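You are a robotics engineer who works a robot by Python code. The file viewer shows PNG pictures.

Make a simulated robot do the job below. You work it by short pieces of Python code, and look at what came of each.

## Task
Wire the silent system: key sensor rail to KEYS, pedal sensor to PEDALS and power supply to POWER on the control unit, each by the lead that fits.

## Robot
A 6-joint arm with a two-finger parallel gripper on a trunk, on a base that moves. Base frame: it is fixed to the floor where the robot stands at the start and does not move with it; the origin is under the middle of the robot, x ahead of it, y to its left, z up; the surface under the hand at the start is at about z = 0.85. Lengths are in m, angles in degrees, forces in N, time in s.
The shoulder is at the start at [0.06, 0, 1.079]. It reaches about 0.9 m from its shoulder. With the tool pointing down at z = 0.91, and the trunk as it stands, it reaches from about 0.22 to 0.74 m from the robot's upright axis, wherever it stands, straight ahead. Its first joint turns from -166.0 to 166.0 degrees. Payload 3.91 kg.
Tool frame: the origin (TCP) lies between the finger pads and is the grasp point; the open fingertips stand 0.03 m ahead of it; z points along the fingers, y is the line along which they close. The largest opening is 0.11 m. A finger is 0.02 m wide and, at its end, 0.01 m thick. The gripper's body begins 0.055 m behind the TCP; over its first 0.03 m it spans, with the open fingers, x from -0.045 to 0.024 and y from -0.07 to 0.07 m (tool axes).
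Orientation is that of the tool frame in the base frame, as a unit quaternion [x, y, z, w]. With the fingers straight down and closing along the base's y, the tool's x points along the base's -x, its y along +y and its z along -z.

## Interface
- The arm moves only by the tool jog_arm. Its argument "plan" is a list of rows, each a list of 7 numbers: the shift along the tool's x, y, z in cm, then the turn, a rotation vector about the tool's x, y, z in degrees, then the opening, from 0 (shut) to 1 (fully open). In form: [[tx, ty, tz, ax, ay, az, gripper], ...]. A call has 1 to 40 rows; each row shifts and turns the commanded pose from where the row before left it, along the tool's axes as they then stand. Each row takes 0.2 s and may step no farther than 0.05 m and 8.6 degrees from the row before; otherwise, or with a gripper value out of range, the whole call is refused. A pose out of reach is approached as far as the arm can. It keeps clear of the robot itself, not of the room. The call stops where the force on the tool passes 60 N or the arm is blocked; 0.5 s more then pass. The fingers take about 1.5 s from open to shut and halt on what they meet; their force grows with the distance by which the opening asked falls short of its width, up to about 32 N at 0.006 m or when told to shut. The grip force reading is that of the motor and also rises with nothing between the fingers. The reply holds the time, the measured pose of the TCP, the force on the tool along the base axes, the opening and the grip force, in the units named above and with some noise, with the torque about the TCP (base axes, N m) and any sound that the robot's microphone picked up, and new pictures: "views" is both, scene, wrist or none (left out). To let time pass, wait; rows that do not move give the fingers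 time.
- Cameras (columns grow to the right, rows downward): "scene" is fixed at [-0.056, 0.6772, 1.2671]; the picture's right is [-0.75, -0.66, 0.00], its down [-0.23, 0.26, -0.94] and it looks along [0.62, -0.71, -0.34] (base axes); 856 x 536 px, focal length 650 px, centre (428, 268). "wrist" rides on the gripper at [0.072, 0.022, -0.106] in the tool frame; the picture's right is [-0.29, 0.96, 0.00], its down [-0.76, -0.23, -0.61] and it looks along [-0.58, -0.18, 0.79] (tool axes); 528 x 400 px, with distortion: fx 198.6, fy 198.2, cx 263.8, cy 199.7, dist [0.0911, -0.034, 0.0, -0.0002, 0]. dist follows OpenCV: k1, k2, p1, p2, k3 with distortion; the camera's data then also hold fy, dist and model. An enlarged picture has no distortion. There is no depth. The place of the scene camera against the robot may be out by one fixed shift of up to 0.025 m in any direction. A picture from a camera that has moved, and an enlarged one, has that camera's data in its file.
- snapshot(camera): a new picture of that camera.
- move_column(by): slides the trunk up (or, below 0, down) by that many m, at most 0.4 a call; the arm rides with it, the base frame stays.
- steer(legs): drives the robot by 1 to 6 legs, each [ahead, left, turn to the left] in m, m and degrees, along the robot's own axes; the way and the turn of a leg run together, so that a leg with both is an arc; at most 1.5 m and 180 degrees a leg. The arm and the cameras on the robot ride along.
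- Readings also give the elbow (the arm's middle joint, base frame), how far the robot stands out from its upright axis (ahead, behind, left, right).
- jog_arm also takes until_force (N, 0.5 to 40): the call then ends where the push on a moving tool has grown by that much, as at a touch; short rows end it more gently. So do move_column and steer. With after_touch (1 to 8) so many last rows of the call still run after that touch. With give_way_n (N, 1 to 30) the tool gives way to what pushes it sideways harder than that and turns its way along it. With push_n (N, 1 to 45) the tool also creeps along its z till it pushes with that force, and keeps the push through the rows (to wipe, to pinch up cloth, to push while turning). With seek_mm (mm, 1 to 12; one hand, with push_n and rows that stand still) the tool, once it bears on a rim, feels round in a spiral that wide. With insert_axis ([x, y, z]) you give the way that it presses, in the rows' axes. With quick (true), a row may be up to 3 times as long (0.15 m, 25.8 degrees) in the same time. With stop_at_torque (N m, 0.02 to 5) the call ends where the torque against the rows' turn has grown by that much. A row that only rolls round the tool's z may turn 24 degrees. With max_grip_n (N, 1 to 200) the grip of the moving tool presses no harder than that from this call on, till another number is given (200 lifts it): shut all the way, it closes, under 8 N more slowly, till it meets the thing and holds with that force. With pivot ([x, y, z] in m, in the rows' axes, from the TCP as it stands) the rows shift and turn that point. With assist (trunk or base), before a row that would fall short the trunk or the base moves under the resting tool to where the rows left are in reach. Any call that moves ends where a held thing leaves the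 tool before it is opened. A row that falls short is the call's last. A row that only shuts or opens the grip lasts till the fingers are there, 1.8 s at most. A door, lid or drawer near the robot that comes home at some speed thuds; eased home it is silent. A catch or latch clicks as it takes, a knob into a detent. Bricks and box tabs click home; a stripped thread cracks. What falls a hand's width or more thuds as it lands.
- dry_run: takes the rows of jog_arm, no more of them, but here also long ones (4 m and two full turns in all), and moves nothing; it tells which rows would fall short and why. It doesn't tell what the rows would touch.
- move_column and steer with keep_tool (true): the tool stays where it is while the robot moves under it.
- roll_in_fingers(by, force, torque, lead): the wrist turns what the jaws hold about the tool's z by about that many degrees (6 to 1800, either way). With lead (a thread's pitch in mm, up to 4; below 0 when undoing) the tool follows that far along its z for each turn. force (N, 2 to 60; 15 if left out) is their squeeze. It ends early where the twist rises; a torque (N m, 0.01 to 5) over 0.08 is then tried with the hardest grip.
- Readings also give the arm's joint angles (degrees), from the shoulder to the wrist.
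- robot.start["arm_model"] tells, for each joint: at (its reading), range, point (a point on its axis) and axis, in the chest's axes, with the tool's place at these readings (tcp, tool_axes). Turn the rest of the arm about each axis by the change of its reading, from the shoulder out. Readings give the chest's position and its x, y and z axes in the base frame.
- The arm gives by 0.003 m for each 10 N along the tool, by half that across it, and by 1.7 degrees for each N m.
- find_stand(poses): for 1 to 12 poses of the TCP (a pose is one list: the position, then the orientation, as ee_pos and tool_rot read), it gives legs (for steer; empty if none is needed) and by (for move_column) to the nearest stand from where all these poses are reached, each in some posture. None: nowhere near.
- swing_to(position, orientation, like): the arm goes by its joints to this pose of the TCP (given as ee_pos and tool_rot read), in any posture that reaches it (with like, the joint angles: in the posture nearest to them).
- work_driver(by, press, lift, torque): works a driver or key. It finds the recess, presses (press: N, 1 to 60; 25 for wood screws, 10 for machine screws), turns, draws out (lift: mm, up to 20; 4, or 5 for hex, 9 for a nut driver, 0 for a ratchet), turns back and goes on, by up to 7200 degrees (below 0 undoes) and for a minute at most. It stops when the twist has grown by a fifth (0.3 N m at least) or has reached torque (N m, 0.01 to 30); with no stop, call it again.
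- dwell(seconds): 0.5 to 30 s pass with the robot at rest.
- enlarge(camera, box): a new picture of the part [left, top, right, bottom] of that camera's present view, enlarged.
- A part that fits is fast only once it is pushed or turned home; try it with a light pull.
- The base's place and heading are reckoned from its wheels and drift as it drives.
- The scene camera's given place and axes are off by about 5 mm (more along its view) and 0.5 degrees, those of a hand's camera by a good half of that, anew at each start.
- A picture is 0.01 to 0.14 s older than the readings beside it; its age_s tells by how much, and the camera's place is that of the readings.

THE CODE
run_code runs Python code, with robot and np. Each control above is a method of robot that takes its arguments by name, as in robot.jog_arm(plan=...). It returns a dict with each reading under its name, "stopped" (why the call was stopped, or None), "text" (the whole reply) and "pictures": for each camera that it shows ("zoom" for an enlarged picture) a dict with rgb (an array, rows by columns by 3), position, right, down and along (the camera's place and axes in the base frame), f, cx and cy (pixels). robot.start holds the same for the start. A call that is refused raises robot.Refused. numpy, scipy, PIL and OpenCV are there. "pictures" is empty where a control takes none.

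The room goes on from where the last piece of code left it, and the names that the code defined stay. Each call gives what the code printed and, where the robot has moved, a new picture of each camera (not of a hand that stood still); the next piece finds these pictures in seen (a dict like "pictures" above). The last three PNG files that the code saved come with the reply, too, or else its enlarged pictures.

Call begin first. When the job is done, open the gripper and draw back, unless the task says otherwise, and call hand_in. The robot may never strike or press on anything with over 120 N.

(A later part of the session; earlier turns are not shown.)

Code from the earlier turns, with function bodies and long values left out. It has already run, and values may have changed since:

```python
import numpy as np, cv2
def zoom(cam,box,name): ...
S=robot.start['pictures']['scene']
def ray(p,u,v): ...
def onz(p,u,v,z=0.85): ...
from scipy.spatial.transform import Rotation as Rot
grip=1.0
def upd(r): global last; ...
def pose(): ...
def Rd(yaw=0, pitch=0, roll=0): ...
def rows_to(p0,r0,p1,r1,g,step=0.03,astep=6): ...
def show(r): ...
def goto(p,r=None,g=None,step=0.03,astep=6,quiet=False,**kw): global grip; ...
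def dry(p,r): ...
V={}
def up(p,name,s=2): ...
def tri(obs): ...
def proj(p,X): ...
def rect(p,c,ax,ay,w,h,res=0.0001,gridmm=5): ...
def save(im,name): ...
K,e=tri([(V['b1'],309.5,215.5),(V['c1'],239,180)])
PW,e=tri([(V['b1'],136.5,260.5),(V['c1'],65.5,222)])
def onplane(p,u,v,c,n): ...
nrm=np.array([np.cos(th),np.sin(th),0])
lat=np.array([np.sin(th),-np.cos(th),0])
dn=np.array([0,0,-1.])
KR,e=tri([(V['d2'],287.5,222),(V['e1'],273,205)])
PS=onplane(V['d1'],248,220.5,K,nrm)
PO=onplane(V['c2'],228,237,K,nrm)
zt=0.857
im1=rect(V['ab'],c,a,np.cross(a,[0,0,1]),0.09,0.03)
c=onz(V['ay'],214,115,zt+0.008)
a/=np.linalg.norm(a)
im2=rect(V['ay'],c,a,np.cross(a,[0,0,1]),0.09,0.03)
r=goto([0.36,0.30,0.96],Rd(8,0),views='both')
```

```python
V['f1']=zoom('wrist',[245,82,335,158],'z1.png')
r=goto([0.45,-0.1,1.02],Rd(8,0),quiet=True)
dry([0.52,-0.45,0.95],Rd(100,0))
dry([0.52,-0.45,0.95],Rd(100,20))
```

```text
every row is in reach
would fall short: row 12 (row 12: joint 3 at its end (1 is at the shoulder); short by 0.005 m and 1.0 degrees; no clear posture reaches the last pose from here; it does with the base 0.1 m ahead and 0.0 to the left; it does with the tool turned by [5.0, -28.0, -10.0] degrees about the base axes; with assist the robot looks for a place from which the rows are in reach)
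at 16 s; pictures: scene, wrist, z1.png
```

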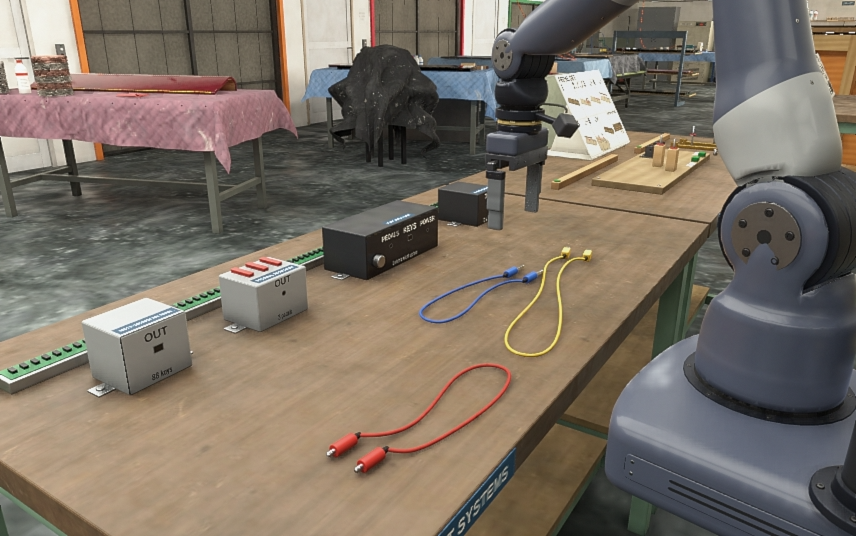

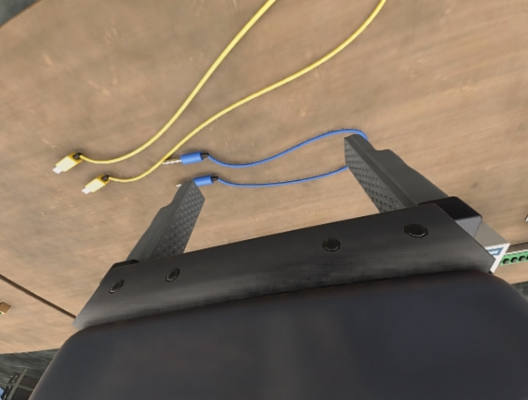

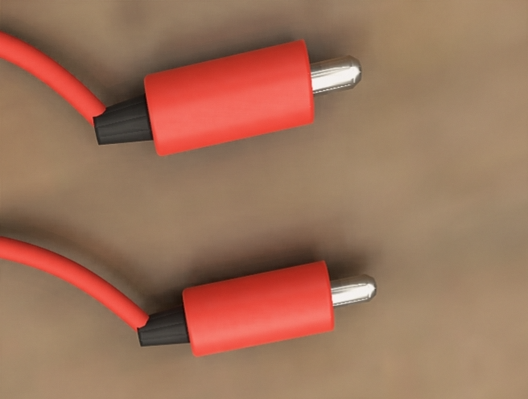

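```python
for n,(u,v) in dict(r2tip=(361,69),r2back=(97,131),r1tip=(376,286),r1back=(139,337)).items(): print(n,onz(V['f1'],u,v,zt+0.007))
c=onz(V['f1'],230,98,zt+0.007); a=onz(V['f1'],361,69,zt+0.007)-onz(V['f1'],97,131,zt+0.007);a/=np.linalg.norm(a)
save(rect(V['f1'],c,a,np.cross(a,[0,0,1]),0.09,0.03),'z1.png')
r=goto([0.50,-0.42,1.0],Rd(100,0),quiet=True)
r=goto([0.505,-0.44,0.925],Rd(100,0),views='both')
V['g']=r['pictures']['wrist']
print(proj(V['g'],[[0.4767,-0.3996,0.865],[0.5149,-0.3851,0.865]]))
```

```text
r2tip [0.327  0.3484 0.864 ]
r2back [0.3295 0.302  0.864 ]
r1tip [0.3657 0.3502 0.864 ]
r1back [0.3684 0.3035 0.864 ]
t 21.3 stop None p [0.504, -0.4389, 0.9245] F [-0.3, 0.1, -0.2] T [0.02, -0.02, -0.01] w 0.11 gf 0.1
   ypr [100.14  -0.01   0.16] J [44.6, 64.1, 0.0, 44.5, -0.2, 71.4, -144.6]
[[294.5591 188.2357]
 [258.5864 203.1281]]
at 21 s; pictures: scene, wrist, z1.png
```

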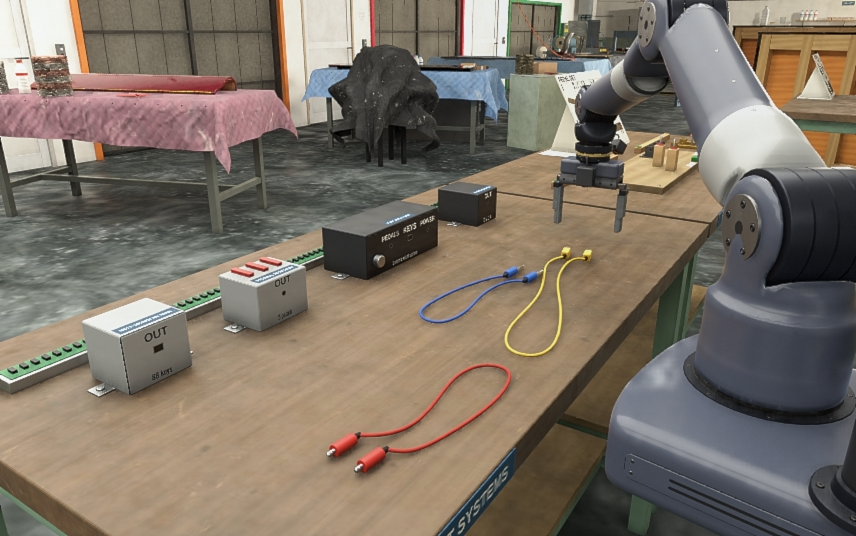

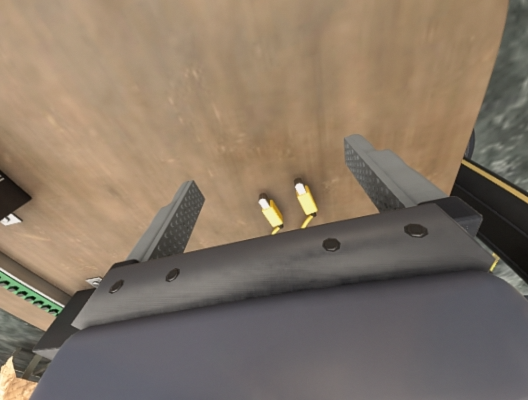

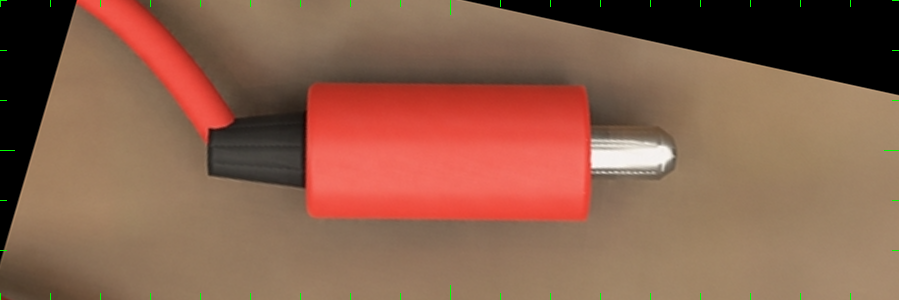

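```python
V['g1']=zoom('wrist',[245,170,330,234],'z1.png')
im=V['g1']['rgb'];save(cv2.resize(im[::-1,::-1],None,fx=2,fy=2,interpolation=cv2.INTER_CUBIC),'z1.png')
```

```text
at 21 s; pictures: z1.png
```

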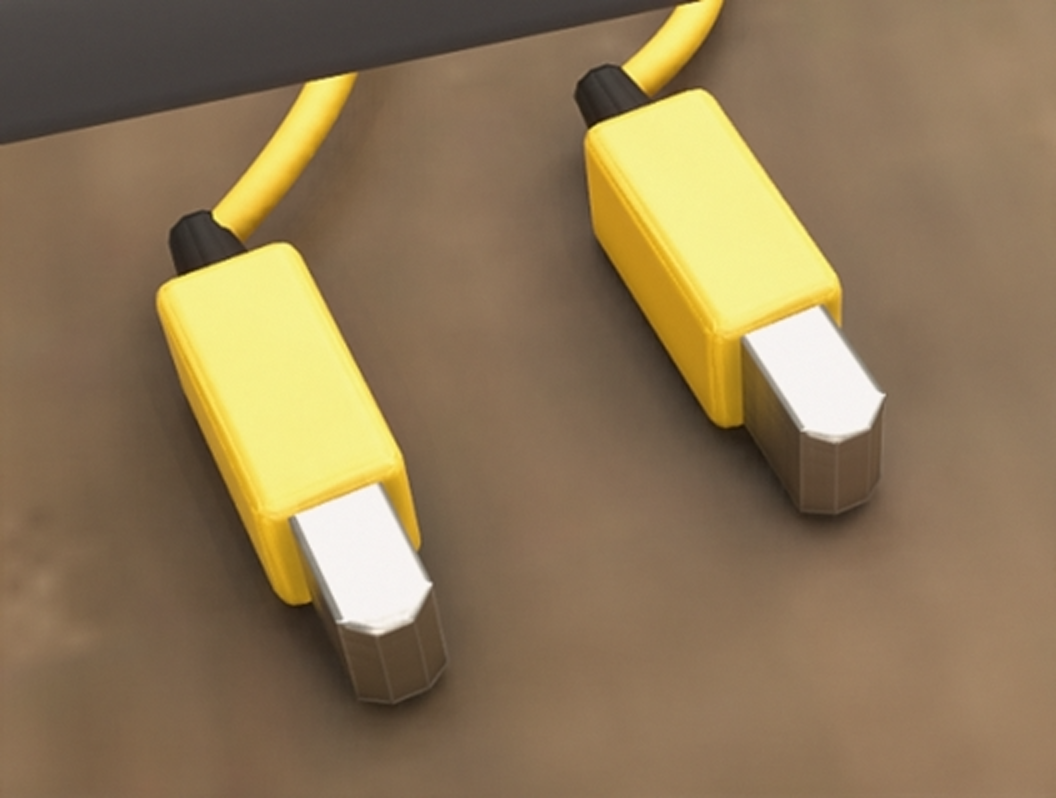

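```python
def g1(u,v): return (V['g1'],527.5-(u+0.5)/2+0.0,398.5-(v+0.5)/2+0.0)
print('y2 tip top',tri([g1(378,634),(V['ay'],104,190)]))
print('y2 body front top corners',tri([g1(262,512),(V['ay'],139,127)]),tri([g1(401,458),(V['ay'],176,182)]))
x,e=tri([g1(378,634),(V['ay'],104,190)])
d=np.array([np.cos(np.radians(-69)),np.sin(np.radians(-69)),0])
print(onplane(*g1(378,634),x,d),onplane(*g1(390,702),x,d))
x,e=tri([g1(262,512),(V['ay'],139,127)])
print(onplane(*g1(262,512),x,d),onplane(*g1(290,603),x,d),onplane(*g1(403,458),x,d))
r=goto([0.46,-0.45,0.95],Rd(8,0),g=0.3,quiet=True)
r=goto([0.46,-0.45,0.90],Rd(8,0))
r=goto([0.46,-0.45,0.875],Rd(8,0),step=0.001,until_force=3)
print(r['text'])
p,_=pose()
r=goto(p+[0,0,0.02],Rd(8,0))
```

```text
y2 tip top (array([ 0.4748, -0.4026,  0.8631]), [3.26, 3.26])
y2 body front top corners (array([ 0.465 , -0.3913,  0.865 ]), [2.34, 2.34]) (array([ 0.4761, -0.3869,  0.8647]), [2.21, 2.21])
[ 0.4718 -0.4037  0.8627] [ 0.4713 -0.4039  0.8526]
[ 0.4628 -0.3921  0.8648] [ 0.4627 -0.3921  0.8513] [ 0.4743 -0.3877  0.8645]
t 25.7 stop None p [0.461, -0.449, 0.8999] F [0.5, -0.2, -0.4] T [-0.03, 0.04, 0.02] w 0.0328 gf 0.1
   ypr [7.91 0.23 0.02] J [48.2, 62.2, 0.0, 52.7, -0.2, 65.1, -56.1]
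t 31.0 stop stopped in row 24: the force on the tool changed by as much as was asked; the commanded pose now lies on the row's line, as far along as the tool got p [0.4589, -0.4509, 0.8803] F [-0.7, -0.6, -0.1] T [0.01, 0.02, -0.04] w 0.0328 gf 0.3
   ypr [7.91 0.23 0.02] J [48.4, 64.4, 0.0, 52.4, -0.1, 63.3, -56.4]
time_s: 31.0
ee_pos: [0.4589, -0.4509, 0.8803]
tool_rot: [-0.069, 0.998, 0.0, -0.002]
wrist_force: [-0.7, -0.6, -0.1]
wrist_torque: [0.01, 0.02, -0.04]
grip_width: 0.0328
grasp_force: 0.3
joint angles: [48.4, 64.4, 0.0, 52.4, -0.1, 63.3, -56.4]
elbow: [0.2706, -0.2375, 1.2656]
joints allow a turn about the tool's z of: [230.0, -110.0]
trunk travel left (down, up): [-0.519, 0.071]
robot x, y, heading: [-0.0004, 0.0014, 0.2]
stands out: [0.516, 0.296, 0.296, 0.51]
chest position: [0.0019, -0.0006, 1.0795]
chest axes: [[1.0, 0.0, -0.0008], [0.0, 1.0, 0.0007], [0.0008, -0.0007, 1.0]]
stopped in row 24: the force on the tool changed by as much as was asked; the commanded pose now lies on the row's line, as far along as the tool got
t 31.6 stop None p [0.4597, -0.45, 0.8988] F [-0.7, 0.2, 0.2] T [0.02, 0.0, 0.01] w 0.0328 gf 0.1
   ypr [ 7.91 -0.37  0.32] J [48.5, 62.6, 0.0, 52.2, 0.4, 65.2, -56.7]
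at 32 s; pictures: scene, wrist
```

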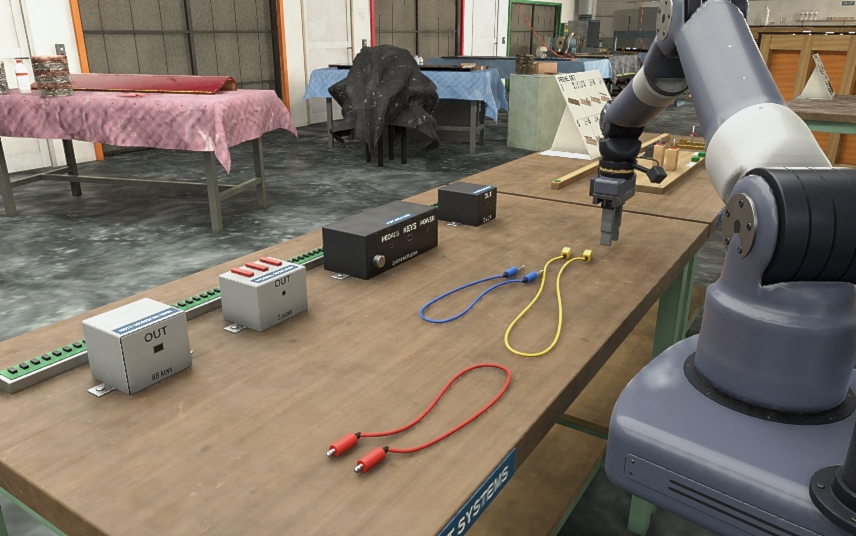

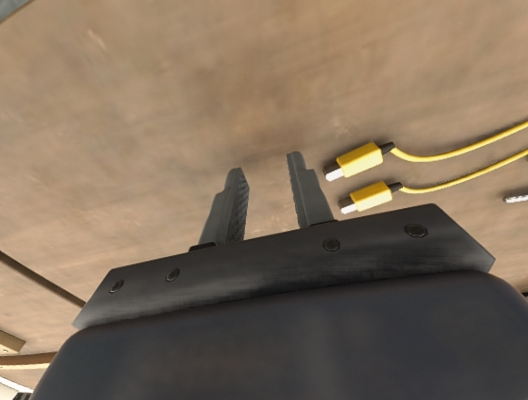

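```python
CAL=[]
def snap(cam='wrist'):
    r=robot.snapshot(camera=cam); return r['pictures'][cam]
def calview():
    robot.dwell(seconds=0.5)
    r=upd(robot.dwell(seconds=0.5))
    p=snap(); p=dict(p); p['tcp']=np.array(r['ee_pos']); p['q']=np.array(r['tool_rot']); CAL.append(p); return p
calview()
r=goto([0.47,-0.42,0.96],Rd(8,0),g=1.0,quiet=True)
for P,R in [([0.47,-0.33,0.95],Rd(8,0)),([0.48,-0.33,0.94],Rd(-30,20)),([0.48,-0.30,0.94],Rd(-70,0)),([0.48,-0.28,0.96],Rd(-70,25)),([0.47,-0.26,0.95],Rd(-110,5)),([0.47,-0.30,0.96],Rd(-40,0,20)),([0.47,-0.30,0.96],Rd(0,0,-20)),([0.47,-0.33,0.95],Rd(50,0)),([0.47,-0.33,0.95],Rd(100,0)),([0.47,-0.33,0.96],Rd(60,20))]:
    r=goto(P,R,quiet=True); calview()
ims=[rect(p,[0.48,-0.31,0.85],[0,-1,0],[-1,0,0],0.24,0.24,res=0.0006,gridmm=0) for p in CAL]
ims.append(np.zeros_like(ims[0]))
save(np.vstack([np.hstack(ims[i*4:i*4+4]) for i in range(3)]),'z1.png')
r=goto([0.47,-0.33,0.96],Rd(8,0))
```

```text
t 66.5 stop None p [0.4698, -0.3294, 0.9592] F [1.2, 0.1, 0.1] T [0.01, -0.01, 0.04] w 0.1099 gf 0.1
   ypr [ 7.68  0.01 -0.11] J [38.9, 46.5, 0.0, 72.0, -0.1, 61.4, -46.6]
at 66 s; pictures: scene, wrist, z1.png
```

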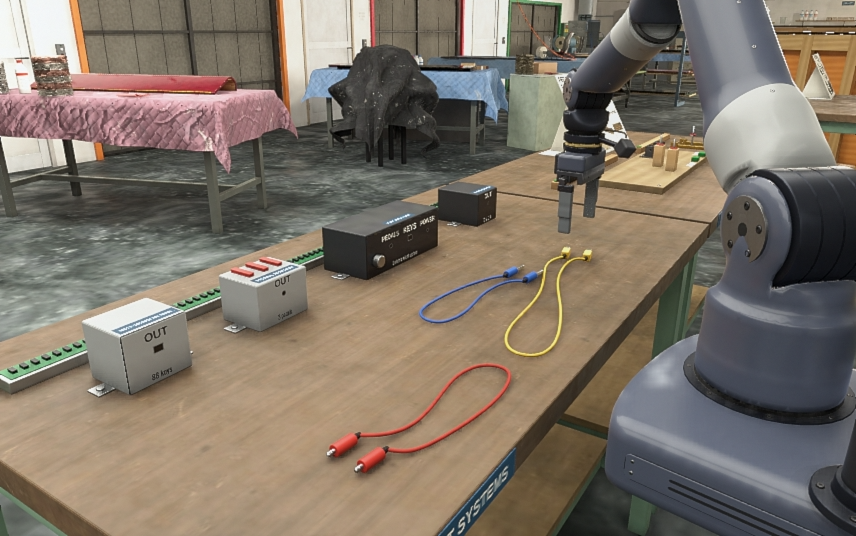

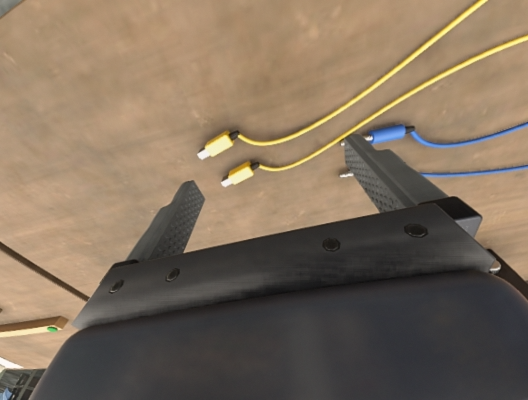

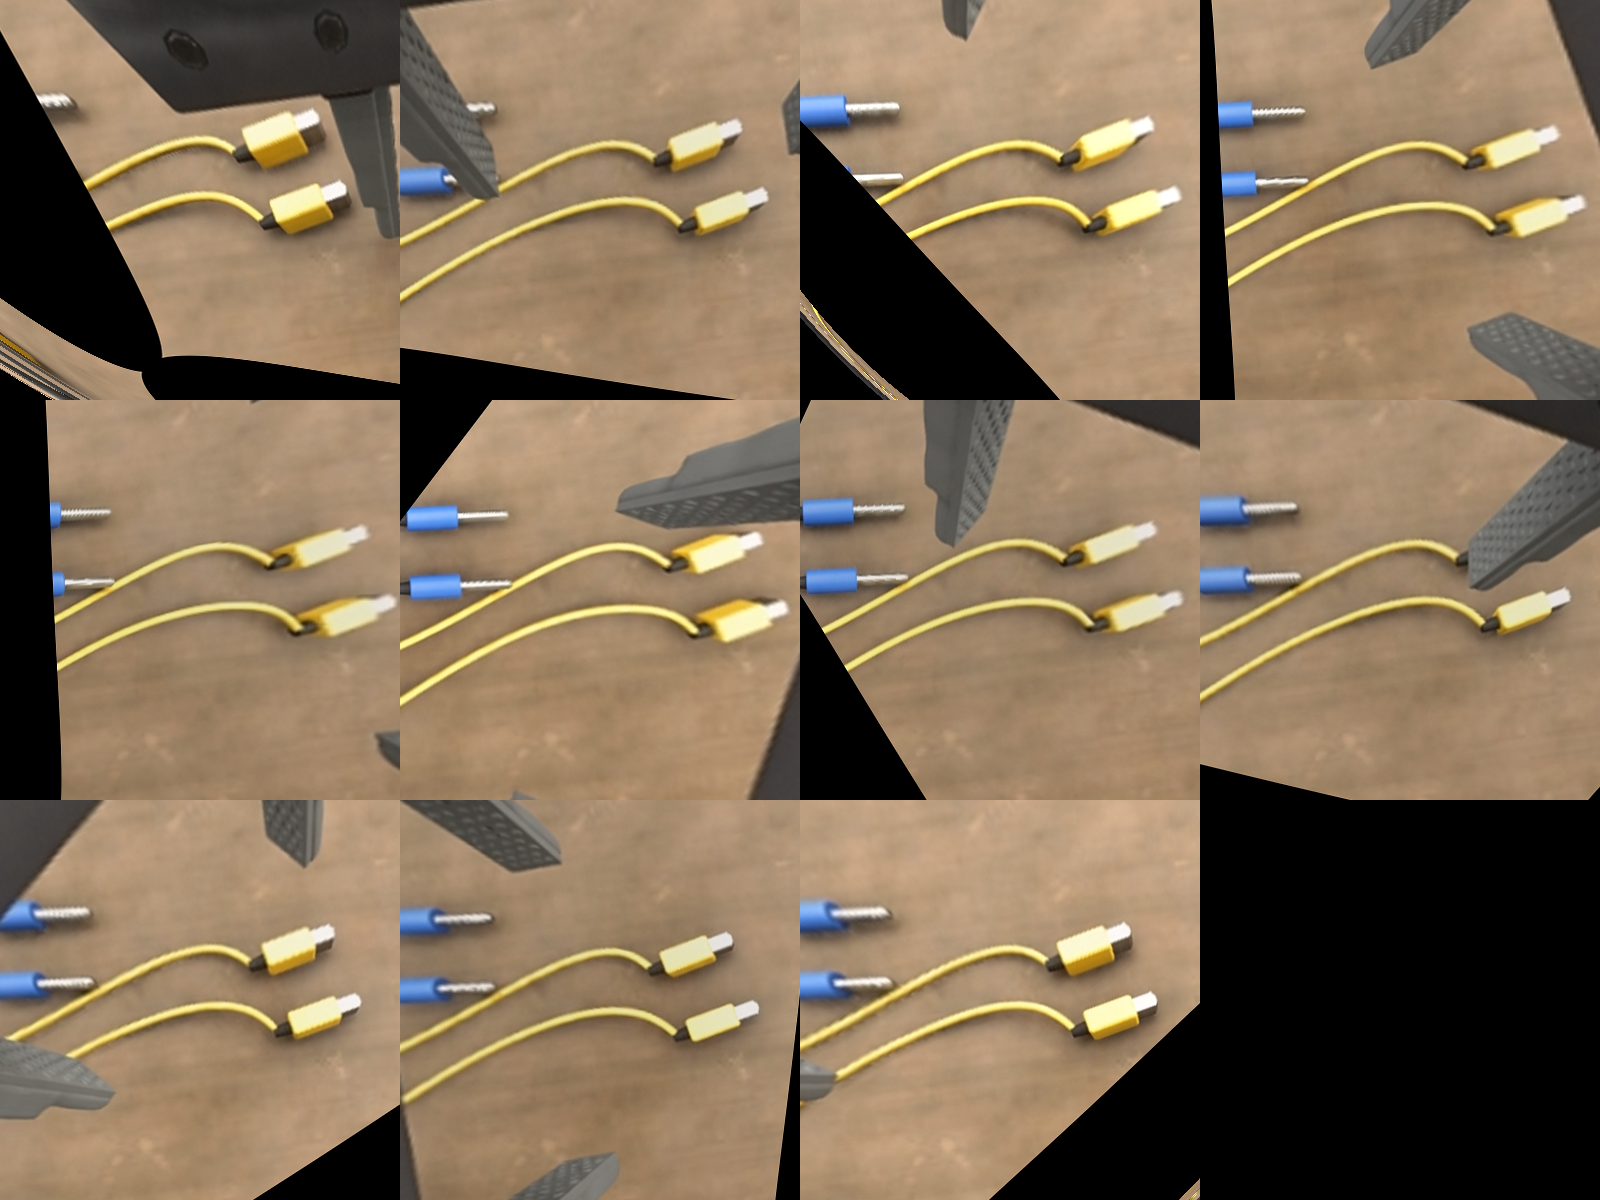

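```python
from scipy.optimize import least_squares
res_=0.0006; C0=np.array([0.45,-0.31,0.85]); AX=np.array([0,-1.,0]);AY=np.array([-1.,0,0]); Wd=0.42
def prep(p):
    im=rect(p,C0,AX,AY,Wd,Wd,res=res_,gridmm=0).astype(np.float32)
    r,g,b=[cv2.GaussianBlur(im[...,i],(0,0),1.0) for i in range(3)]
    m=((r>95)&(r/(b+1)>1.18)&(r/(b+1)<1.75)&(r/(g+1)>1.1)&(r/(g+1)<1.35))
    n=int(Wd/res_);I,J=np.meshgrid((np.arange(n)-n/2)*res_,(np.arange(n)-n/2)*res_)
    X=C0+I[...,None]*AX+J[...,None]*AY-p['position']
    m&=(X@p['along']/np.linalg.norm(X,axis=-1)>0.55)
    m=cv2.erode(m.astype(np.uint8),np.ones((13,13),np.uint8))
    L=np.log(im.mean(-1)+5)
    hp=cv2.GaussianBlur(L,(0,0),1.5)-cv2.GaussianBlur(L,(0,0),6)
    return hp*m,m
PR=[prep(p) for p in CAL]
n=PR[0][0].shape[0];h=28;s=16
matches=[]
for i in range(len(CAL)):
  for j in range(i+1,len(CAL)):
    for y in range(h+s,n-h-s,40):
      for x in range(h+s,n-h-s,40):
        if PR[i][1][y-h:y+h,x-h:x+h].mean()<0.99 or PR[j][1][y-h-8:y+h+8,x-h-8:x+h+8].mean()<0.99: continue
        c=cv2.matchTemplate(PR[j][0][y-h-s:y+h+s,x-h-s:x+h+s],PR[i][0][y-h:y+h,x-h:x+h],cv2.TM_CCOEFF_NORMED)
        b,a=np.unravel_index(c.argmax(),c.shape)
        if c.max()<0.75 or min(a,b)<1 or max(a,b)>2*s-1: continue
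        dx=a-s+0.5*(c[b,a-1]-c[b,a+1])/(c[b,a-1]-2*c[b,a]+c[b,a+1]);dy=b-s+0.5*(c[b-1,a]-c[b+1,a])/(c[b-1,a]-2*c[b,a]+c[b+1,a])
        Xi=C0+(x-n/2)*res_*AX+(y-n/2)*res_*AY; Xj=Xi+dx*res_*AX+dy*res_*AY
        matches.append((i,j,Xi,Xj))
print(len(matches),np.bincount([m[0] for m in matches]+[m[1] for m in matches]))
Rc=np.array([np.stack([p['right'],p['down'],p['along']],1) for p in CAL]);Pc=np.array([p['position'] for p in CAL])
Ii=np.array([m[0] for m in matches]);Jj=np.array([m[1] for m in matches])
Di=np.einsum('nji,nj->ni',Rc[Ii],np.array([m[2] for m in matches])-Pc[Ii]);Dj=np.einsum('nji,nj->ni',Rc[Jj],np.array([m[3] for m in matches])-Pc[Jj])
def hit(x,I,D):
    dR=Rot.from_rotvec(x[3:6]).as_matrix()
    o=Pc[I]+Rc[I]@x[:3]; d=np.einsum('nij,nj->ni',Rc[I]@dR,D)
    return (o+d*((x[6]-o[:,2])/d[:,2])[:,None])[:,:2]
def f(x,fix=True): return np.r_[((hit(x,Ii,Di)-hit(x,Jj,Dj))*1000).ravel(),(x[6]-0.85)*(30000 if fix else 0)]
x0=np.r_[np.zeros(6),0.85]
print('before',np.sqrt((f(x0)**2).mean()))
for fix in [False,True]:
    sol=least_squares(f,x0,loss='soft_l1',f_scale=0.7,args=(fix,))
    print(sol.x[:3]*1000,np.degrees(sol.x[3:6]),sol.x[6],np.sqrt((f(sol.x,fix)**2).mean()),np.median(abs(f(sol.x,fix))))
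for p in CAL[:4]:
    R=Rot.from_quat(p['q']); print(R.inv().apply(p['position']-p['tcp']),R.inv().apply(p['along']))
```

```text
929 [ 59 189 207 100 252 161 157 175 189 156 213]
before 2.403260875111021
[-0.6513 -1.3989  4.5432] [ 0.1401 -0.3446  0.0093] 0.8498148283892824 0.8859026314469822 0.5771926808003647
[-0.6249 -1.3218  4.5559] [ 0.1381 -0.3461  0.0075] 0.8499941464849794 0.8864038412182793 0.5774937733404872
[ 0.0728  0.0229 -0.1059] [-0.5808 -0.1747  0.7951]
[ 0.0713  0.0227 -0.1075] [-0.5788 -0.1787  0.7957]
[ 0.0734  0.0222 -0.1061] [-0.5813 -0.1764  0.7943]
[ 0.0746  0.0226 -0.106 ] [-0.5828 -0.1761  0.7934]
at 66 s; pictures: none, as the robot has not moved
```

```python
CX=sol.x.copy()
def fx(p):
    if p.get('fixed') or np.linalg.norm(p['position']-S['position'])<0.01: return p
    q=dict(p);R=np.stack([p['right'],p['down'],p['along']],1)
    q['position']=p['position']+R@CX[:3]; R=R@Rot.from_rotvec(CX[3:6]).as_matrix()
    q['right'],q['down'],q['along']=R.T; q['fixed']=True
    return q
for k in V: V[k]=fx(V[k])
CAL=[fx(p) for p in CAL]
zt=0.85
K,e=tri([(V['b1'],309.5,215.5),(V['c1'],239,180)]);print('KEYS',K,e)
PW,e=tri([(V['b1'],136.5,260.5),(V['c1'],65.5,222)]);print('POWER',PW,e)
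KR,e=tri([(V['d2'],287.5,222),(V['e1'],273,205)]);print('KR',KR,e)
print('KEYS by d',proj(V['d'],K), proj(V['e'],K))
print('bottom edges ctl',onz(V['b1'],27,195),onz(V['b1'],527,55),onz(V['c1'],30,121),onz(V['c1'],500,3))
print('ped',onz(V['d1'],38,127),onz(V['d1'],414,26)); print('key',onz(V['d2'],0,117),onz(V['d2'],390,10),onz(V['e1'],40,104),onz(V['e1'],327,30));print('pow',onz(V['c2'],166,112),onz(V['c2'],415,46))
print('y2 tip top',tri([g1(378,634),(V['ay'],104,190)]))
print('y2 body front top corners',tri([g1(262,512),(V['ay'],139,127)]),tri([g1(401,458),(V['ay'],176,182)]))
ims=[rect(CAL[i],[0.485,-0.37,0.864],[0,-1,0],[-1,0,0],0.08,0.09,res=0.0002,gridmm=10) for i in [1,9,8]]
ims2=[rect(V['ay'],[0.485,-0.37,0.864],[0,-1,0],[-1,0,0],0.08,0.09,res=0.0002,gridmm=10),rect(V['g1'],[0.485,-0.37,0.864],[0,-1,0],[-1,0,0],0.08,0.09,res=0.0002,gridmm=10),rect(CAL[3],[0.485,-0.37,0.864],[0,-1,0],[-1,0,0],0.08,0.09,res=0.0002,gridmm=10)]
save(np.vstack([np.hstack(ims),np.hstack(ims2)]),'z1.png')
ims=[rect(p,[0.47,-0.05,0.853],[0,-1,0],[-1,0,0],1.0,0.6,res=0.001,gridmm=50) for p in [fx(robot.start['pictures']['wrist'])]]
save(ims[0],'z2.png')
```

```text
KEYS [ 0.7154 -0.1522  0.8946] [0.21, 0.21]
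POWER [ 0.7235 -0.2118  0.8948] [0.1, 0.1]
KR [0.6401 0.3781 0.8947] [0.19, 0.19]
KEYS by d [[ 73.4304 237.546 ]] [[ -2.2848 257.441 ]]
bottom edges ctl [ 0.7314 -0.2498  0.85  ] [ 0.7068 -0.0676  0.85  ] [ 0.7278 -0.227   0.85  ] [ 0.7082 -0.06    0.85  ]
ped [0.6778 0.1223 0.85  ] [0.6651 0.2187 0.85  ]
key [0.6461 0.3503 0.85  ] [0.6361 0.4218 0.85  ] [0.6488 0.3352 0.85  ] [0.6402 0.4032 0.85  ]
pow [ 0.7657 -0.4999  0.85  ] [ 0.7537 -0.4134  0.85  ]
y2 tip top (array([ 0.4761, -0.4036,  0.8609]), [2.1, 2.1])
y2 body front top corners (array([ 0.4664, -0.3924,  0.8627]), [1.19, 1.19]) (array([ 0.4774, -0.3881,  0.8624]), [1.1, 1.1])
at 66 s; pictures: z1.png, z2.png
```

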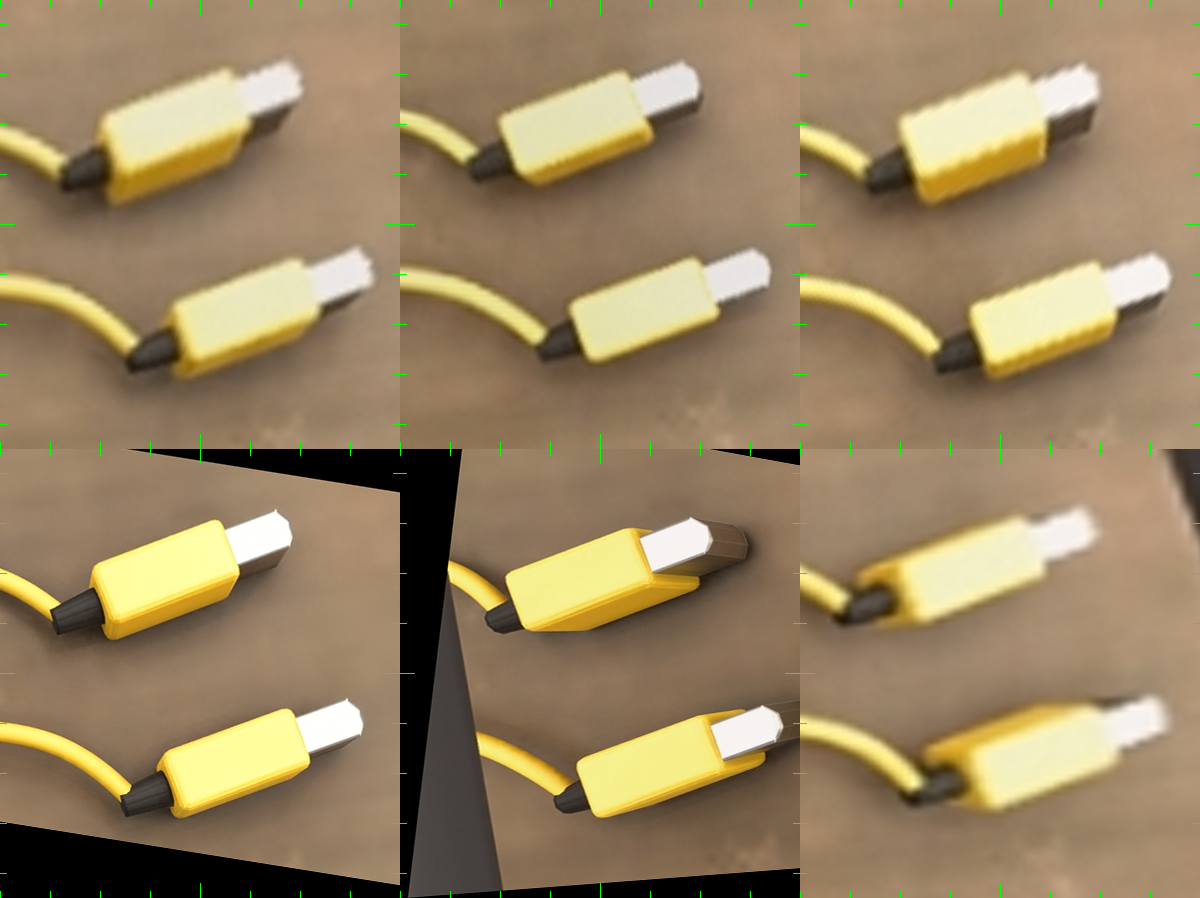

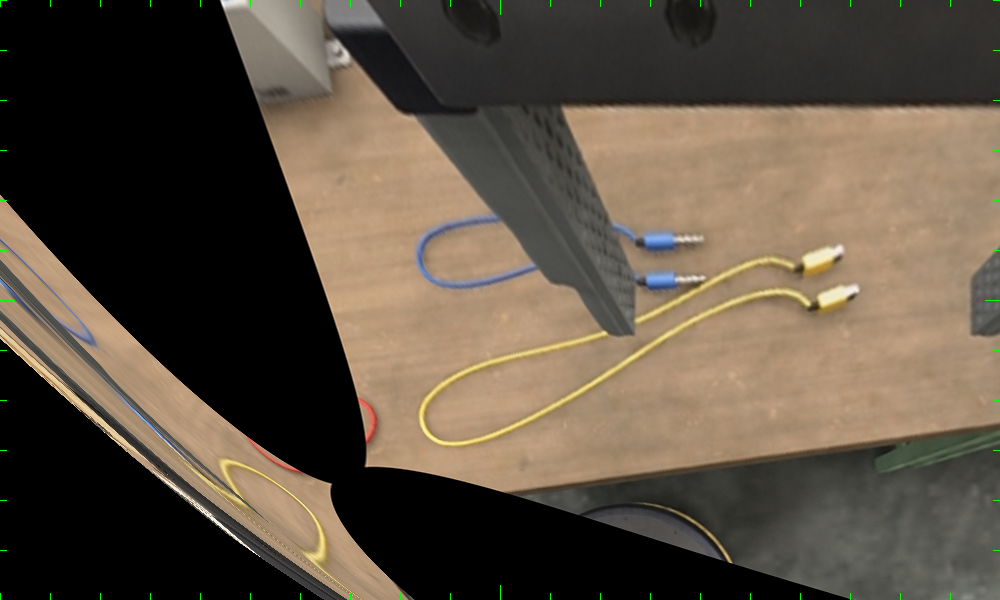

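```python
def hv(a): a=np.radians(a); return np.array([np.cos(a),np.sin(a),0])
def cmask(im,col):
    r,g,b=[im[...,i].astype(float) for i in range(3)]
    if col=='blue': return (b>r+35)&(b>70)
    if col=='red': return (r>1.75*g)&(r>90)&(r>1.6*b)
    if col=='yellow': return (g>1.33*b)&(r>120)&(g>0.68*r)&((r-b)>62)
def wz(X,half=0.05,cam='wrist'):
    p=fx(snap(cam)); uv=proj(p,X)[0]; dist=np.linalg.norm(np.array(X)-p['position'])
    hw=max(half/dist*p['f'],44 if cam=='wrist' else 40); H,W_=p['rgb'].shape[:2]; hh=hw*H/W_
    u=np.clip(uv[0],hw,W_-hw);v=np.clip(uv[1],hh,H-hh)
    return fx(robot.enlarge(camera=cam,box=[int(u-hw),int(v-hh),int(u+hw),int(v+hh)])['pictures']['zoom'])
def findplug(col,c,yaw,zc=0.857,name='z1.png',p=None):
    c=np.array([c[0],c[1],zc]);
    if p is None: p=wz(c,0.055)
    res=0.0001
    for it in range(2):
        a=hv(yaw);b=hv(yaw-90)
        im=rect(p,c,a,b,0.11,0.06,res=res,gridmm=0)
        m=cv2.morphologyEx(cmask(im,col).astype(np.uint8),cv2.MORPH_CLOSE,np.ones((9,9),np.uint8))
        m=cv2.morphologyEx(m,cv2.MORPH_OPEN,cv2.getStructuringElement(cv2.MORPH_ELLIPSE,(61,61)))
        n,lab,st,cen=cv2.connectedComponentsWithStats(m)
        k=1+np.argmin([np.hypot(cen[i][0]-550,cen[i][1]-300)+(1e4 if st[i,4]<15000 else 0) for i in range(1,n)])
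        ys,xs=np.nonzero(lab==k)
        (cx,cy),(w,h),ang=cv2.minAreaRect(np.stack([xs,ys],1).astype(np.float32))
        if w<h: w,h=h,w;ang+=90
        ang=(ang+90)%180-90
        c=c+(cx-550)*res*a+(cy-300)*res*b; yaw=yaw-ang
    im=rect(p,c,hv(yaw),hv(yaw-90),0.11,0.06,res=res,gridmm=5)
    cv2.line(im,(0,300),(1100,300),(0,255,0),1);cv2.line(im,(550,0),(550,600),(0,255,0),1)
    save(im,name)
    print(col,'centre',c,'yaw',round(yaw,1),'size mm',round(w/10,1),round(h/10,1))
    return c,yaw
def grasp_pose(c,yaw,pitch,along=0.0,clear=0.001):
    # middle of the fingertip edge goes to c+along*axis; lowest corner 'clear' above the bench
    R=Rd(yaw,pitch); tip=np.array([c[0],c[1],0])+along*hv(yaw); tip[2]=zt+clear+0.01*abs(np.sin(np.radians(pitch)))
    return tip-R.apply([0,0,0.03]),R
def settle(P,R,n=2,tol=0.0007,**kw):
    for i in range(n):
        ps=[];qs=[]
        for k in range(3):
            r=upd(robot.dwell(seconds=0.5)); ps.append(r['ee_pos']);qs.append(r['tool_rot'])
        p=np.mean(ps,0);q=Rot.from_quat(qs).mean()
        e=np.array(P)-p; ea=np.degrees((q.inv()*R).as_rotvec())
        if np.linalg.norm(e)<tol and np.linalg.norm(ea)<0.4: break
        upd(robot.jog_arm(plan=rows_to(p,q,np.array(P),R,grip),**kw))
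    print('settle err mm',(e*1000).round(1),'deg',ea.round(2))
print(onz(V['ab'],294,312,0.857),onz(V['ab'],326,113,0.857))
# body corners in the tool frame
p=CAL[1];R=Rot.from_quat(p['q'])
for uv in [(111,266),(434,204),(73,326),(495,259)]:
    print(R.inv().apply(onplane(p,*uv,p['tcp']+R.apply([0.024,0,0]),R.apply([1,0,0]))-p['tcp']))
cb1=onz(V['ab'],294,312,0.857)
P,R=grasp_pose(cb1,-87,20,along=0.0)
r=goto(P+[0,0,0.045],R,g=0.5)
cb1,yb1=findplug('blue',cb1,-87)
```

```text
[ 0.5262 -0.2068  0.857 ] [ 0.4871 -0.2087  0.857 ]
[ 0.024  -0.0516 -0.0576]
[ 0.024   0.0544 -0.0594]
[ 0.024  -0.0494 -0.0775]
[ 0.024   0.0546 -0.0768]
t 70.9 stop None p [0.5228, -0.1973, 0.9283] F [0.0, -0.1, 0.2] T [0.04, 0.02, 0.01] w 0.0554 gf 0.0
   ypr [-86.69 -20.2   -0.1 ] J [15.4, 44.8, 0.0, 84.7, -26.7, 46.9, 89.0]
blue centre [ 0.5266 -0.2131  0.857 ] yaw -87.0 size mm 32.4 13.5
at 71 s; pictures: scene, wrist, z1.png
```

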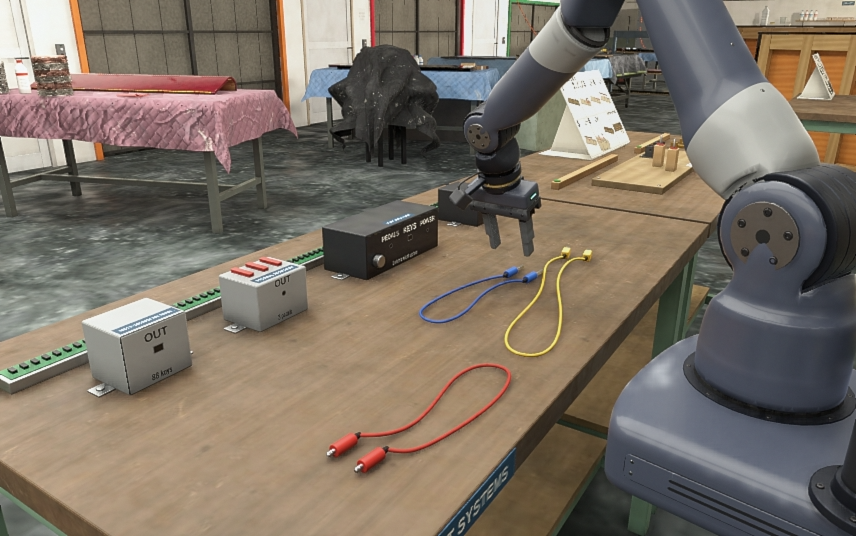

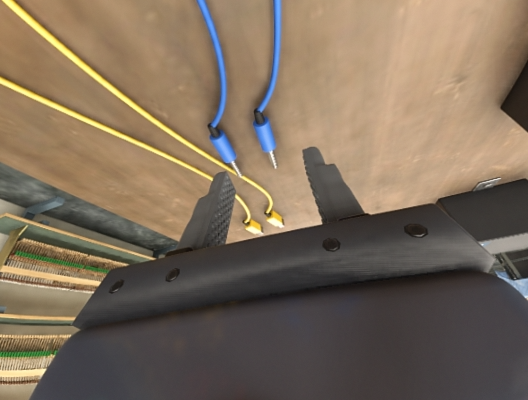

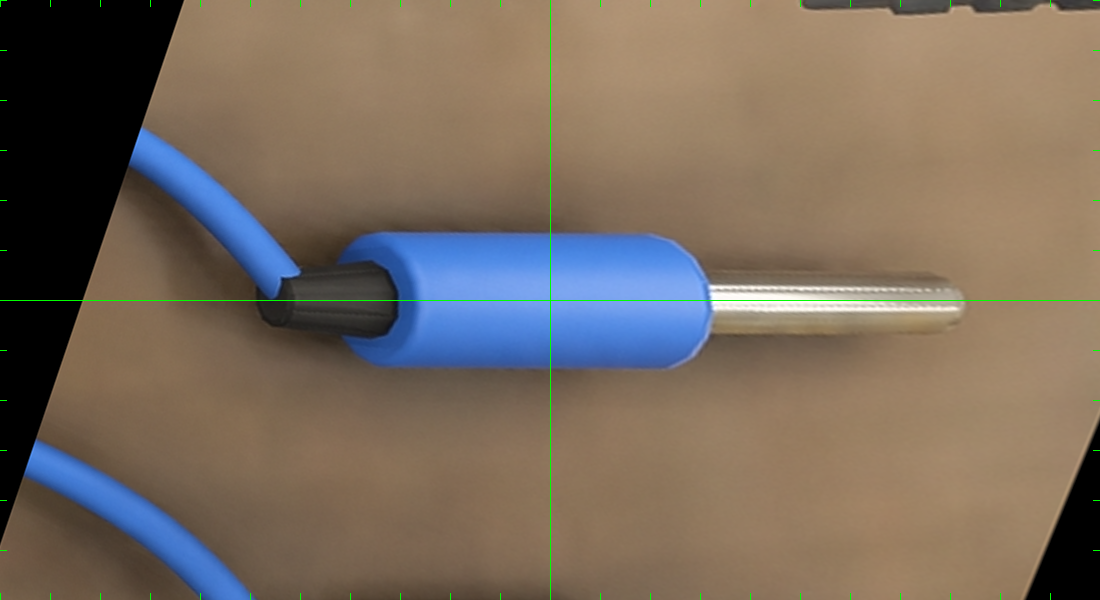

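```python
def setgrip(g,n=1,**kw):
    global grip
    grip=g
    r=upd(robot.jog_arm(plan=[[0,0,0,0,0,0,g]]*n,**kw)); return r
def pick(c,yaw,pitch,along=0.0,clear=0.001,opening=0.27):
    P,R=grasp_pose(c,yaw,pitch,along,clear)
    goto(P+[0,0,0.025],R,g=opening,quiet=True)
    goto(P+[0,0,0.006],R,step=0.006,quiet=True)
    settle(P+[0,0,0.006],R)
    r=goto(P,R,step=0.002,until_force=5)
    r=setgrip(0.0,3); show(r)
    return P,R
cb1=cb1-0.003*hv(-87)
P,R=pick(cb1,-87,20,along=-0.004)
r=goto(P+[0,0,0.05],R,step=0.01)
z=wz(P+R.apply([0,0,0.03])+[0,0,0.05],0.05);save(z['rgb'],'z1.png')
```

```text
settle err mm [ 0.3 -0.2  0.6] deg [-0.14 -0.2  -0.18]
t 78.0 stop None p [0.5257, -0.1943, 0.8827] F [-1.2, 1.0, 0.7] T [-0.02, 0.01, 0.02] w 0.0292 gf 0.0
   ypr [-86.88 -20.12   0.02] J [15.1, 50.5, 0.0, 84.6, -29.2, 42.1, 93.2]
t 79.2 stop None p [0.526, -0.1942, 0.8826] F [-0.1, 0.2, -0.7] T [-0.01, -0.02, 0.01] w 0.012 gf 32.2
   ypr [-86.88 -20.12   0.02] J [15.1, 50.5, 0.0, 84.5, -29.1, 42.2, 93.1]
t 80.8 stop None p [0.5253, -0.197, 0.931] F [0.5, -0.3, 0.1] T [0.01, 0.0, 0.0] w 0.012 gf 31.5
   ypr [-87.29 -20.03   0.01] J [15.4, 44.9, 0.0, 84.1, -26.2, 47.7, 89.2]
at 81 s; pictures: scene, wrist, z1.png
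```

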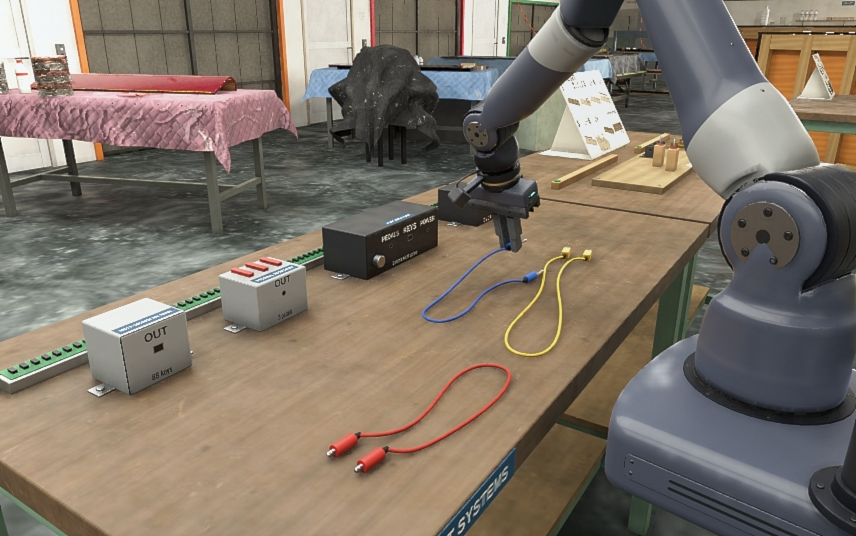

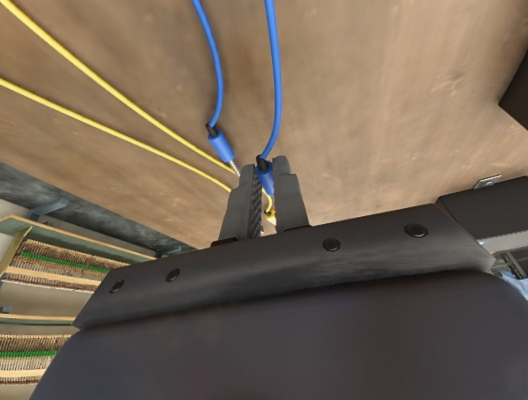

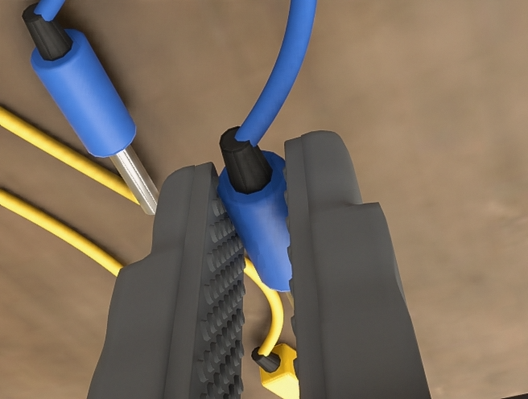

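```python
def carry(c,yaw,pitch,h,**kw):
    P,R=grasp_pose(c,yaw,pitch,0,0.001)
    return goto(P+[0,0,h],R,step=kw.pop('step',0.02),**kw)
r=carry([0.58,-0.12],-45,20,0.06,quiet=True)
r=carry([0.60,0.0],-15,20,0.06)
```

```text
t 84.6 stop None p [0.5919, 0.0033, 0.9431] F [1.5, -0.3, -0.8] T [0.02, 0.0, 0.03] w 0.012 gf 31.6
   ypr [-15.06 -20.11  -0.02] J [-2.6, 41.8, 0.0, 87.2, -11.3, 32.3, 26.3]
at 85 s; pictures: scene, wrist
```

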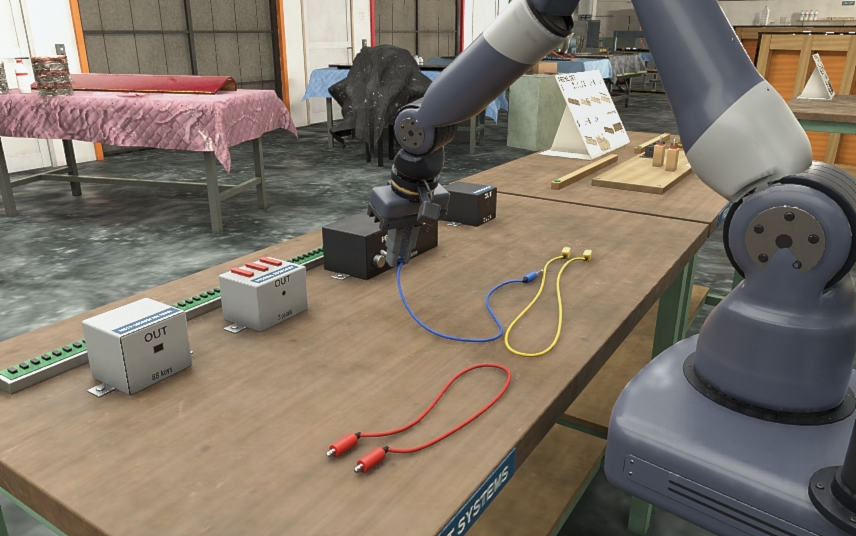

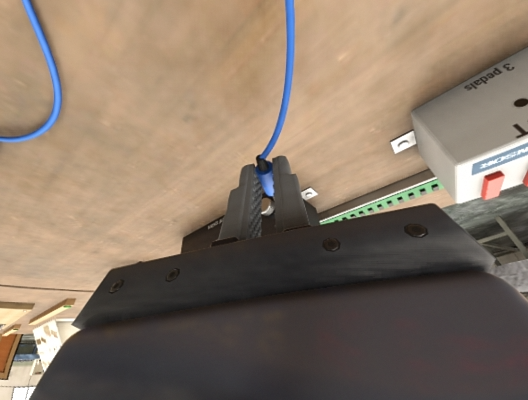

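```python
r=carry([0.605,0.13],15,20,0.05,quiet=True)
r=carry([0.605,0.13],15,20,0.008,step=0.01,quiet=True)
r=carry([0.605,0.13],15,20,0.0,step=0.002,until_force=3)
r=setgrip(0.27,2)
r=carry([0.605,0.13],15,20,0.06,step=0.015)
```

```text
t 89.2 stop None p [0.5952, 0.1279, 0.8817] F [0.5, -0.1, 0.2] T [0.02, 0.01, -0.02] w 0.0119 gf 32.0
   ypr [ 15.07 -19.98  -0.09] J [-13.1, 50.5, 0.0, 84.3, 1.7, 25.1, -3.3]
t 91.7 stop None p [0.5941, 0.129, 0.9423] F [0.2, 0.1, -0.2] T [0.01, 0.03, -0.01] w 0.0299 gf 0.0
   ypr [ 14.7  -20.34   0.05] J [-13.2, 43.8, 0.0, 83.7, 1.2, 32.3, -2.4]
at 92 s; pictures: scene, wrist
```

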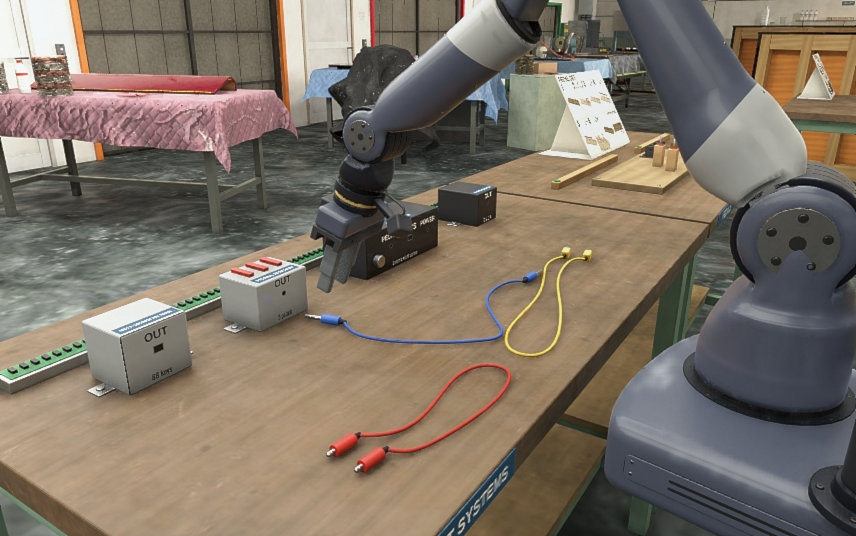

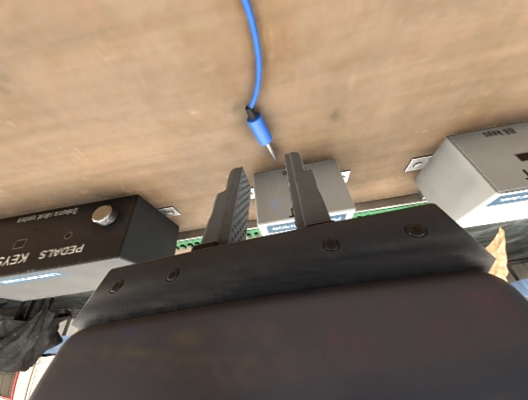

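```python
def findplug2(col,c,yaw,**kw):
    zc=kw.pop('zc',0.857)
    p=wz([c[0],c[1],zc],0.055)
    c,yaw=findplug(col,c,yaw,zc=zc,p=p,**kw)
    return c,yaw,p
r=carry([0.487,-0.212],-87,20,0.045,step=0.03)
cb2,yb2,p=findplug2('blue',[0.487,-0.212],-87)
```

```text
t 95.5 stop None p [0.4875, -0.2028, 0.9273] F [-0.8, -0.4, 0.9] T [-0.02, 0.03, 0.03] w 0.0299 gf 0.0
   ypr [-87.15 -19.71   0.16] J [17.6, 41.4, 0.0, 91.8, -27.8, 42.9, 89.5]
blue centre [ 0.4882 -0.2143  0.857 ] yaw -86.3 size mm 32.8 13.6
at 95 s; pictures: scene, wrist, z1.png
```

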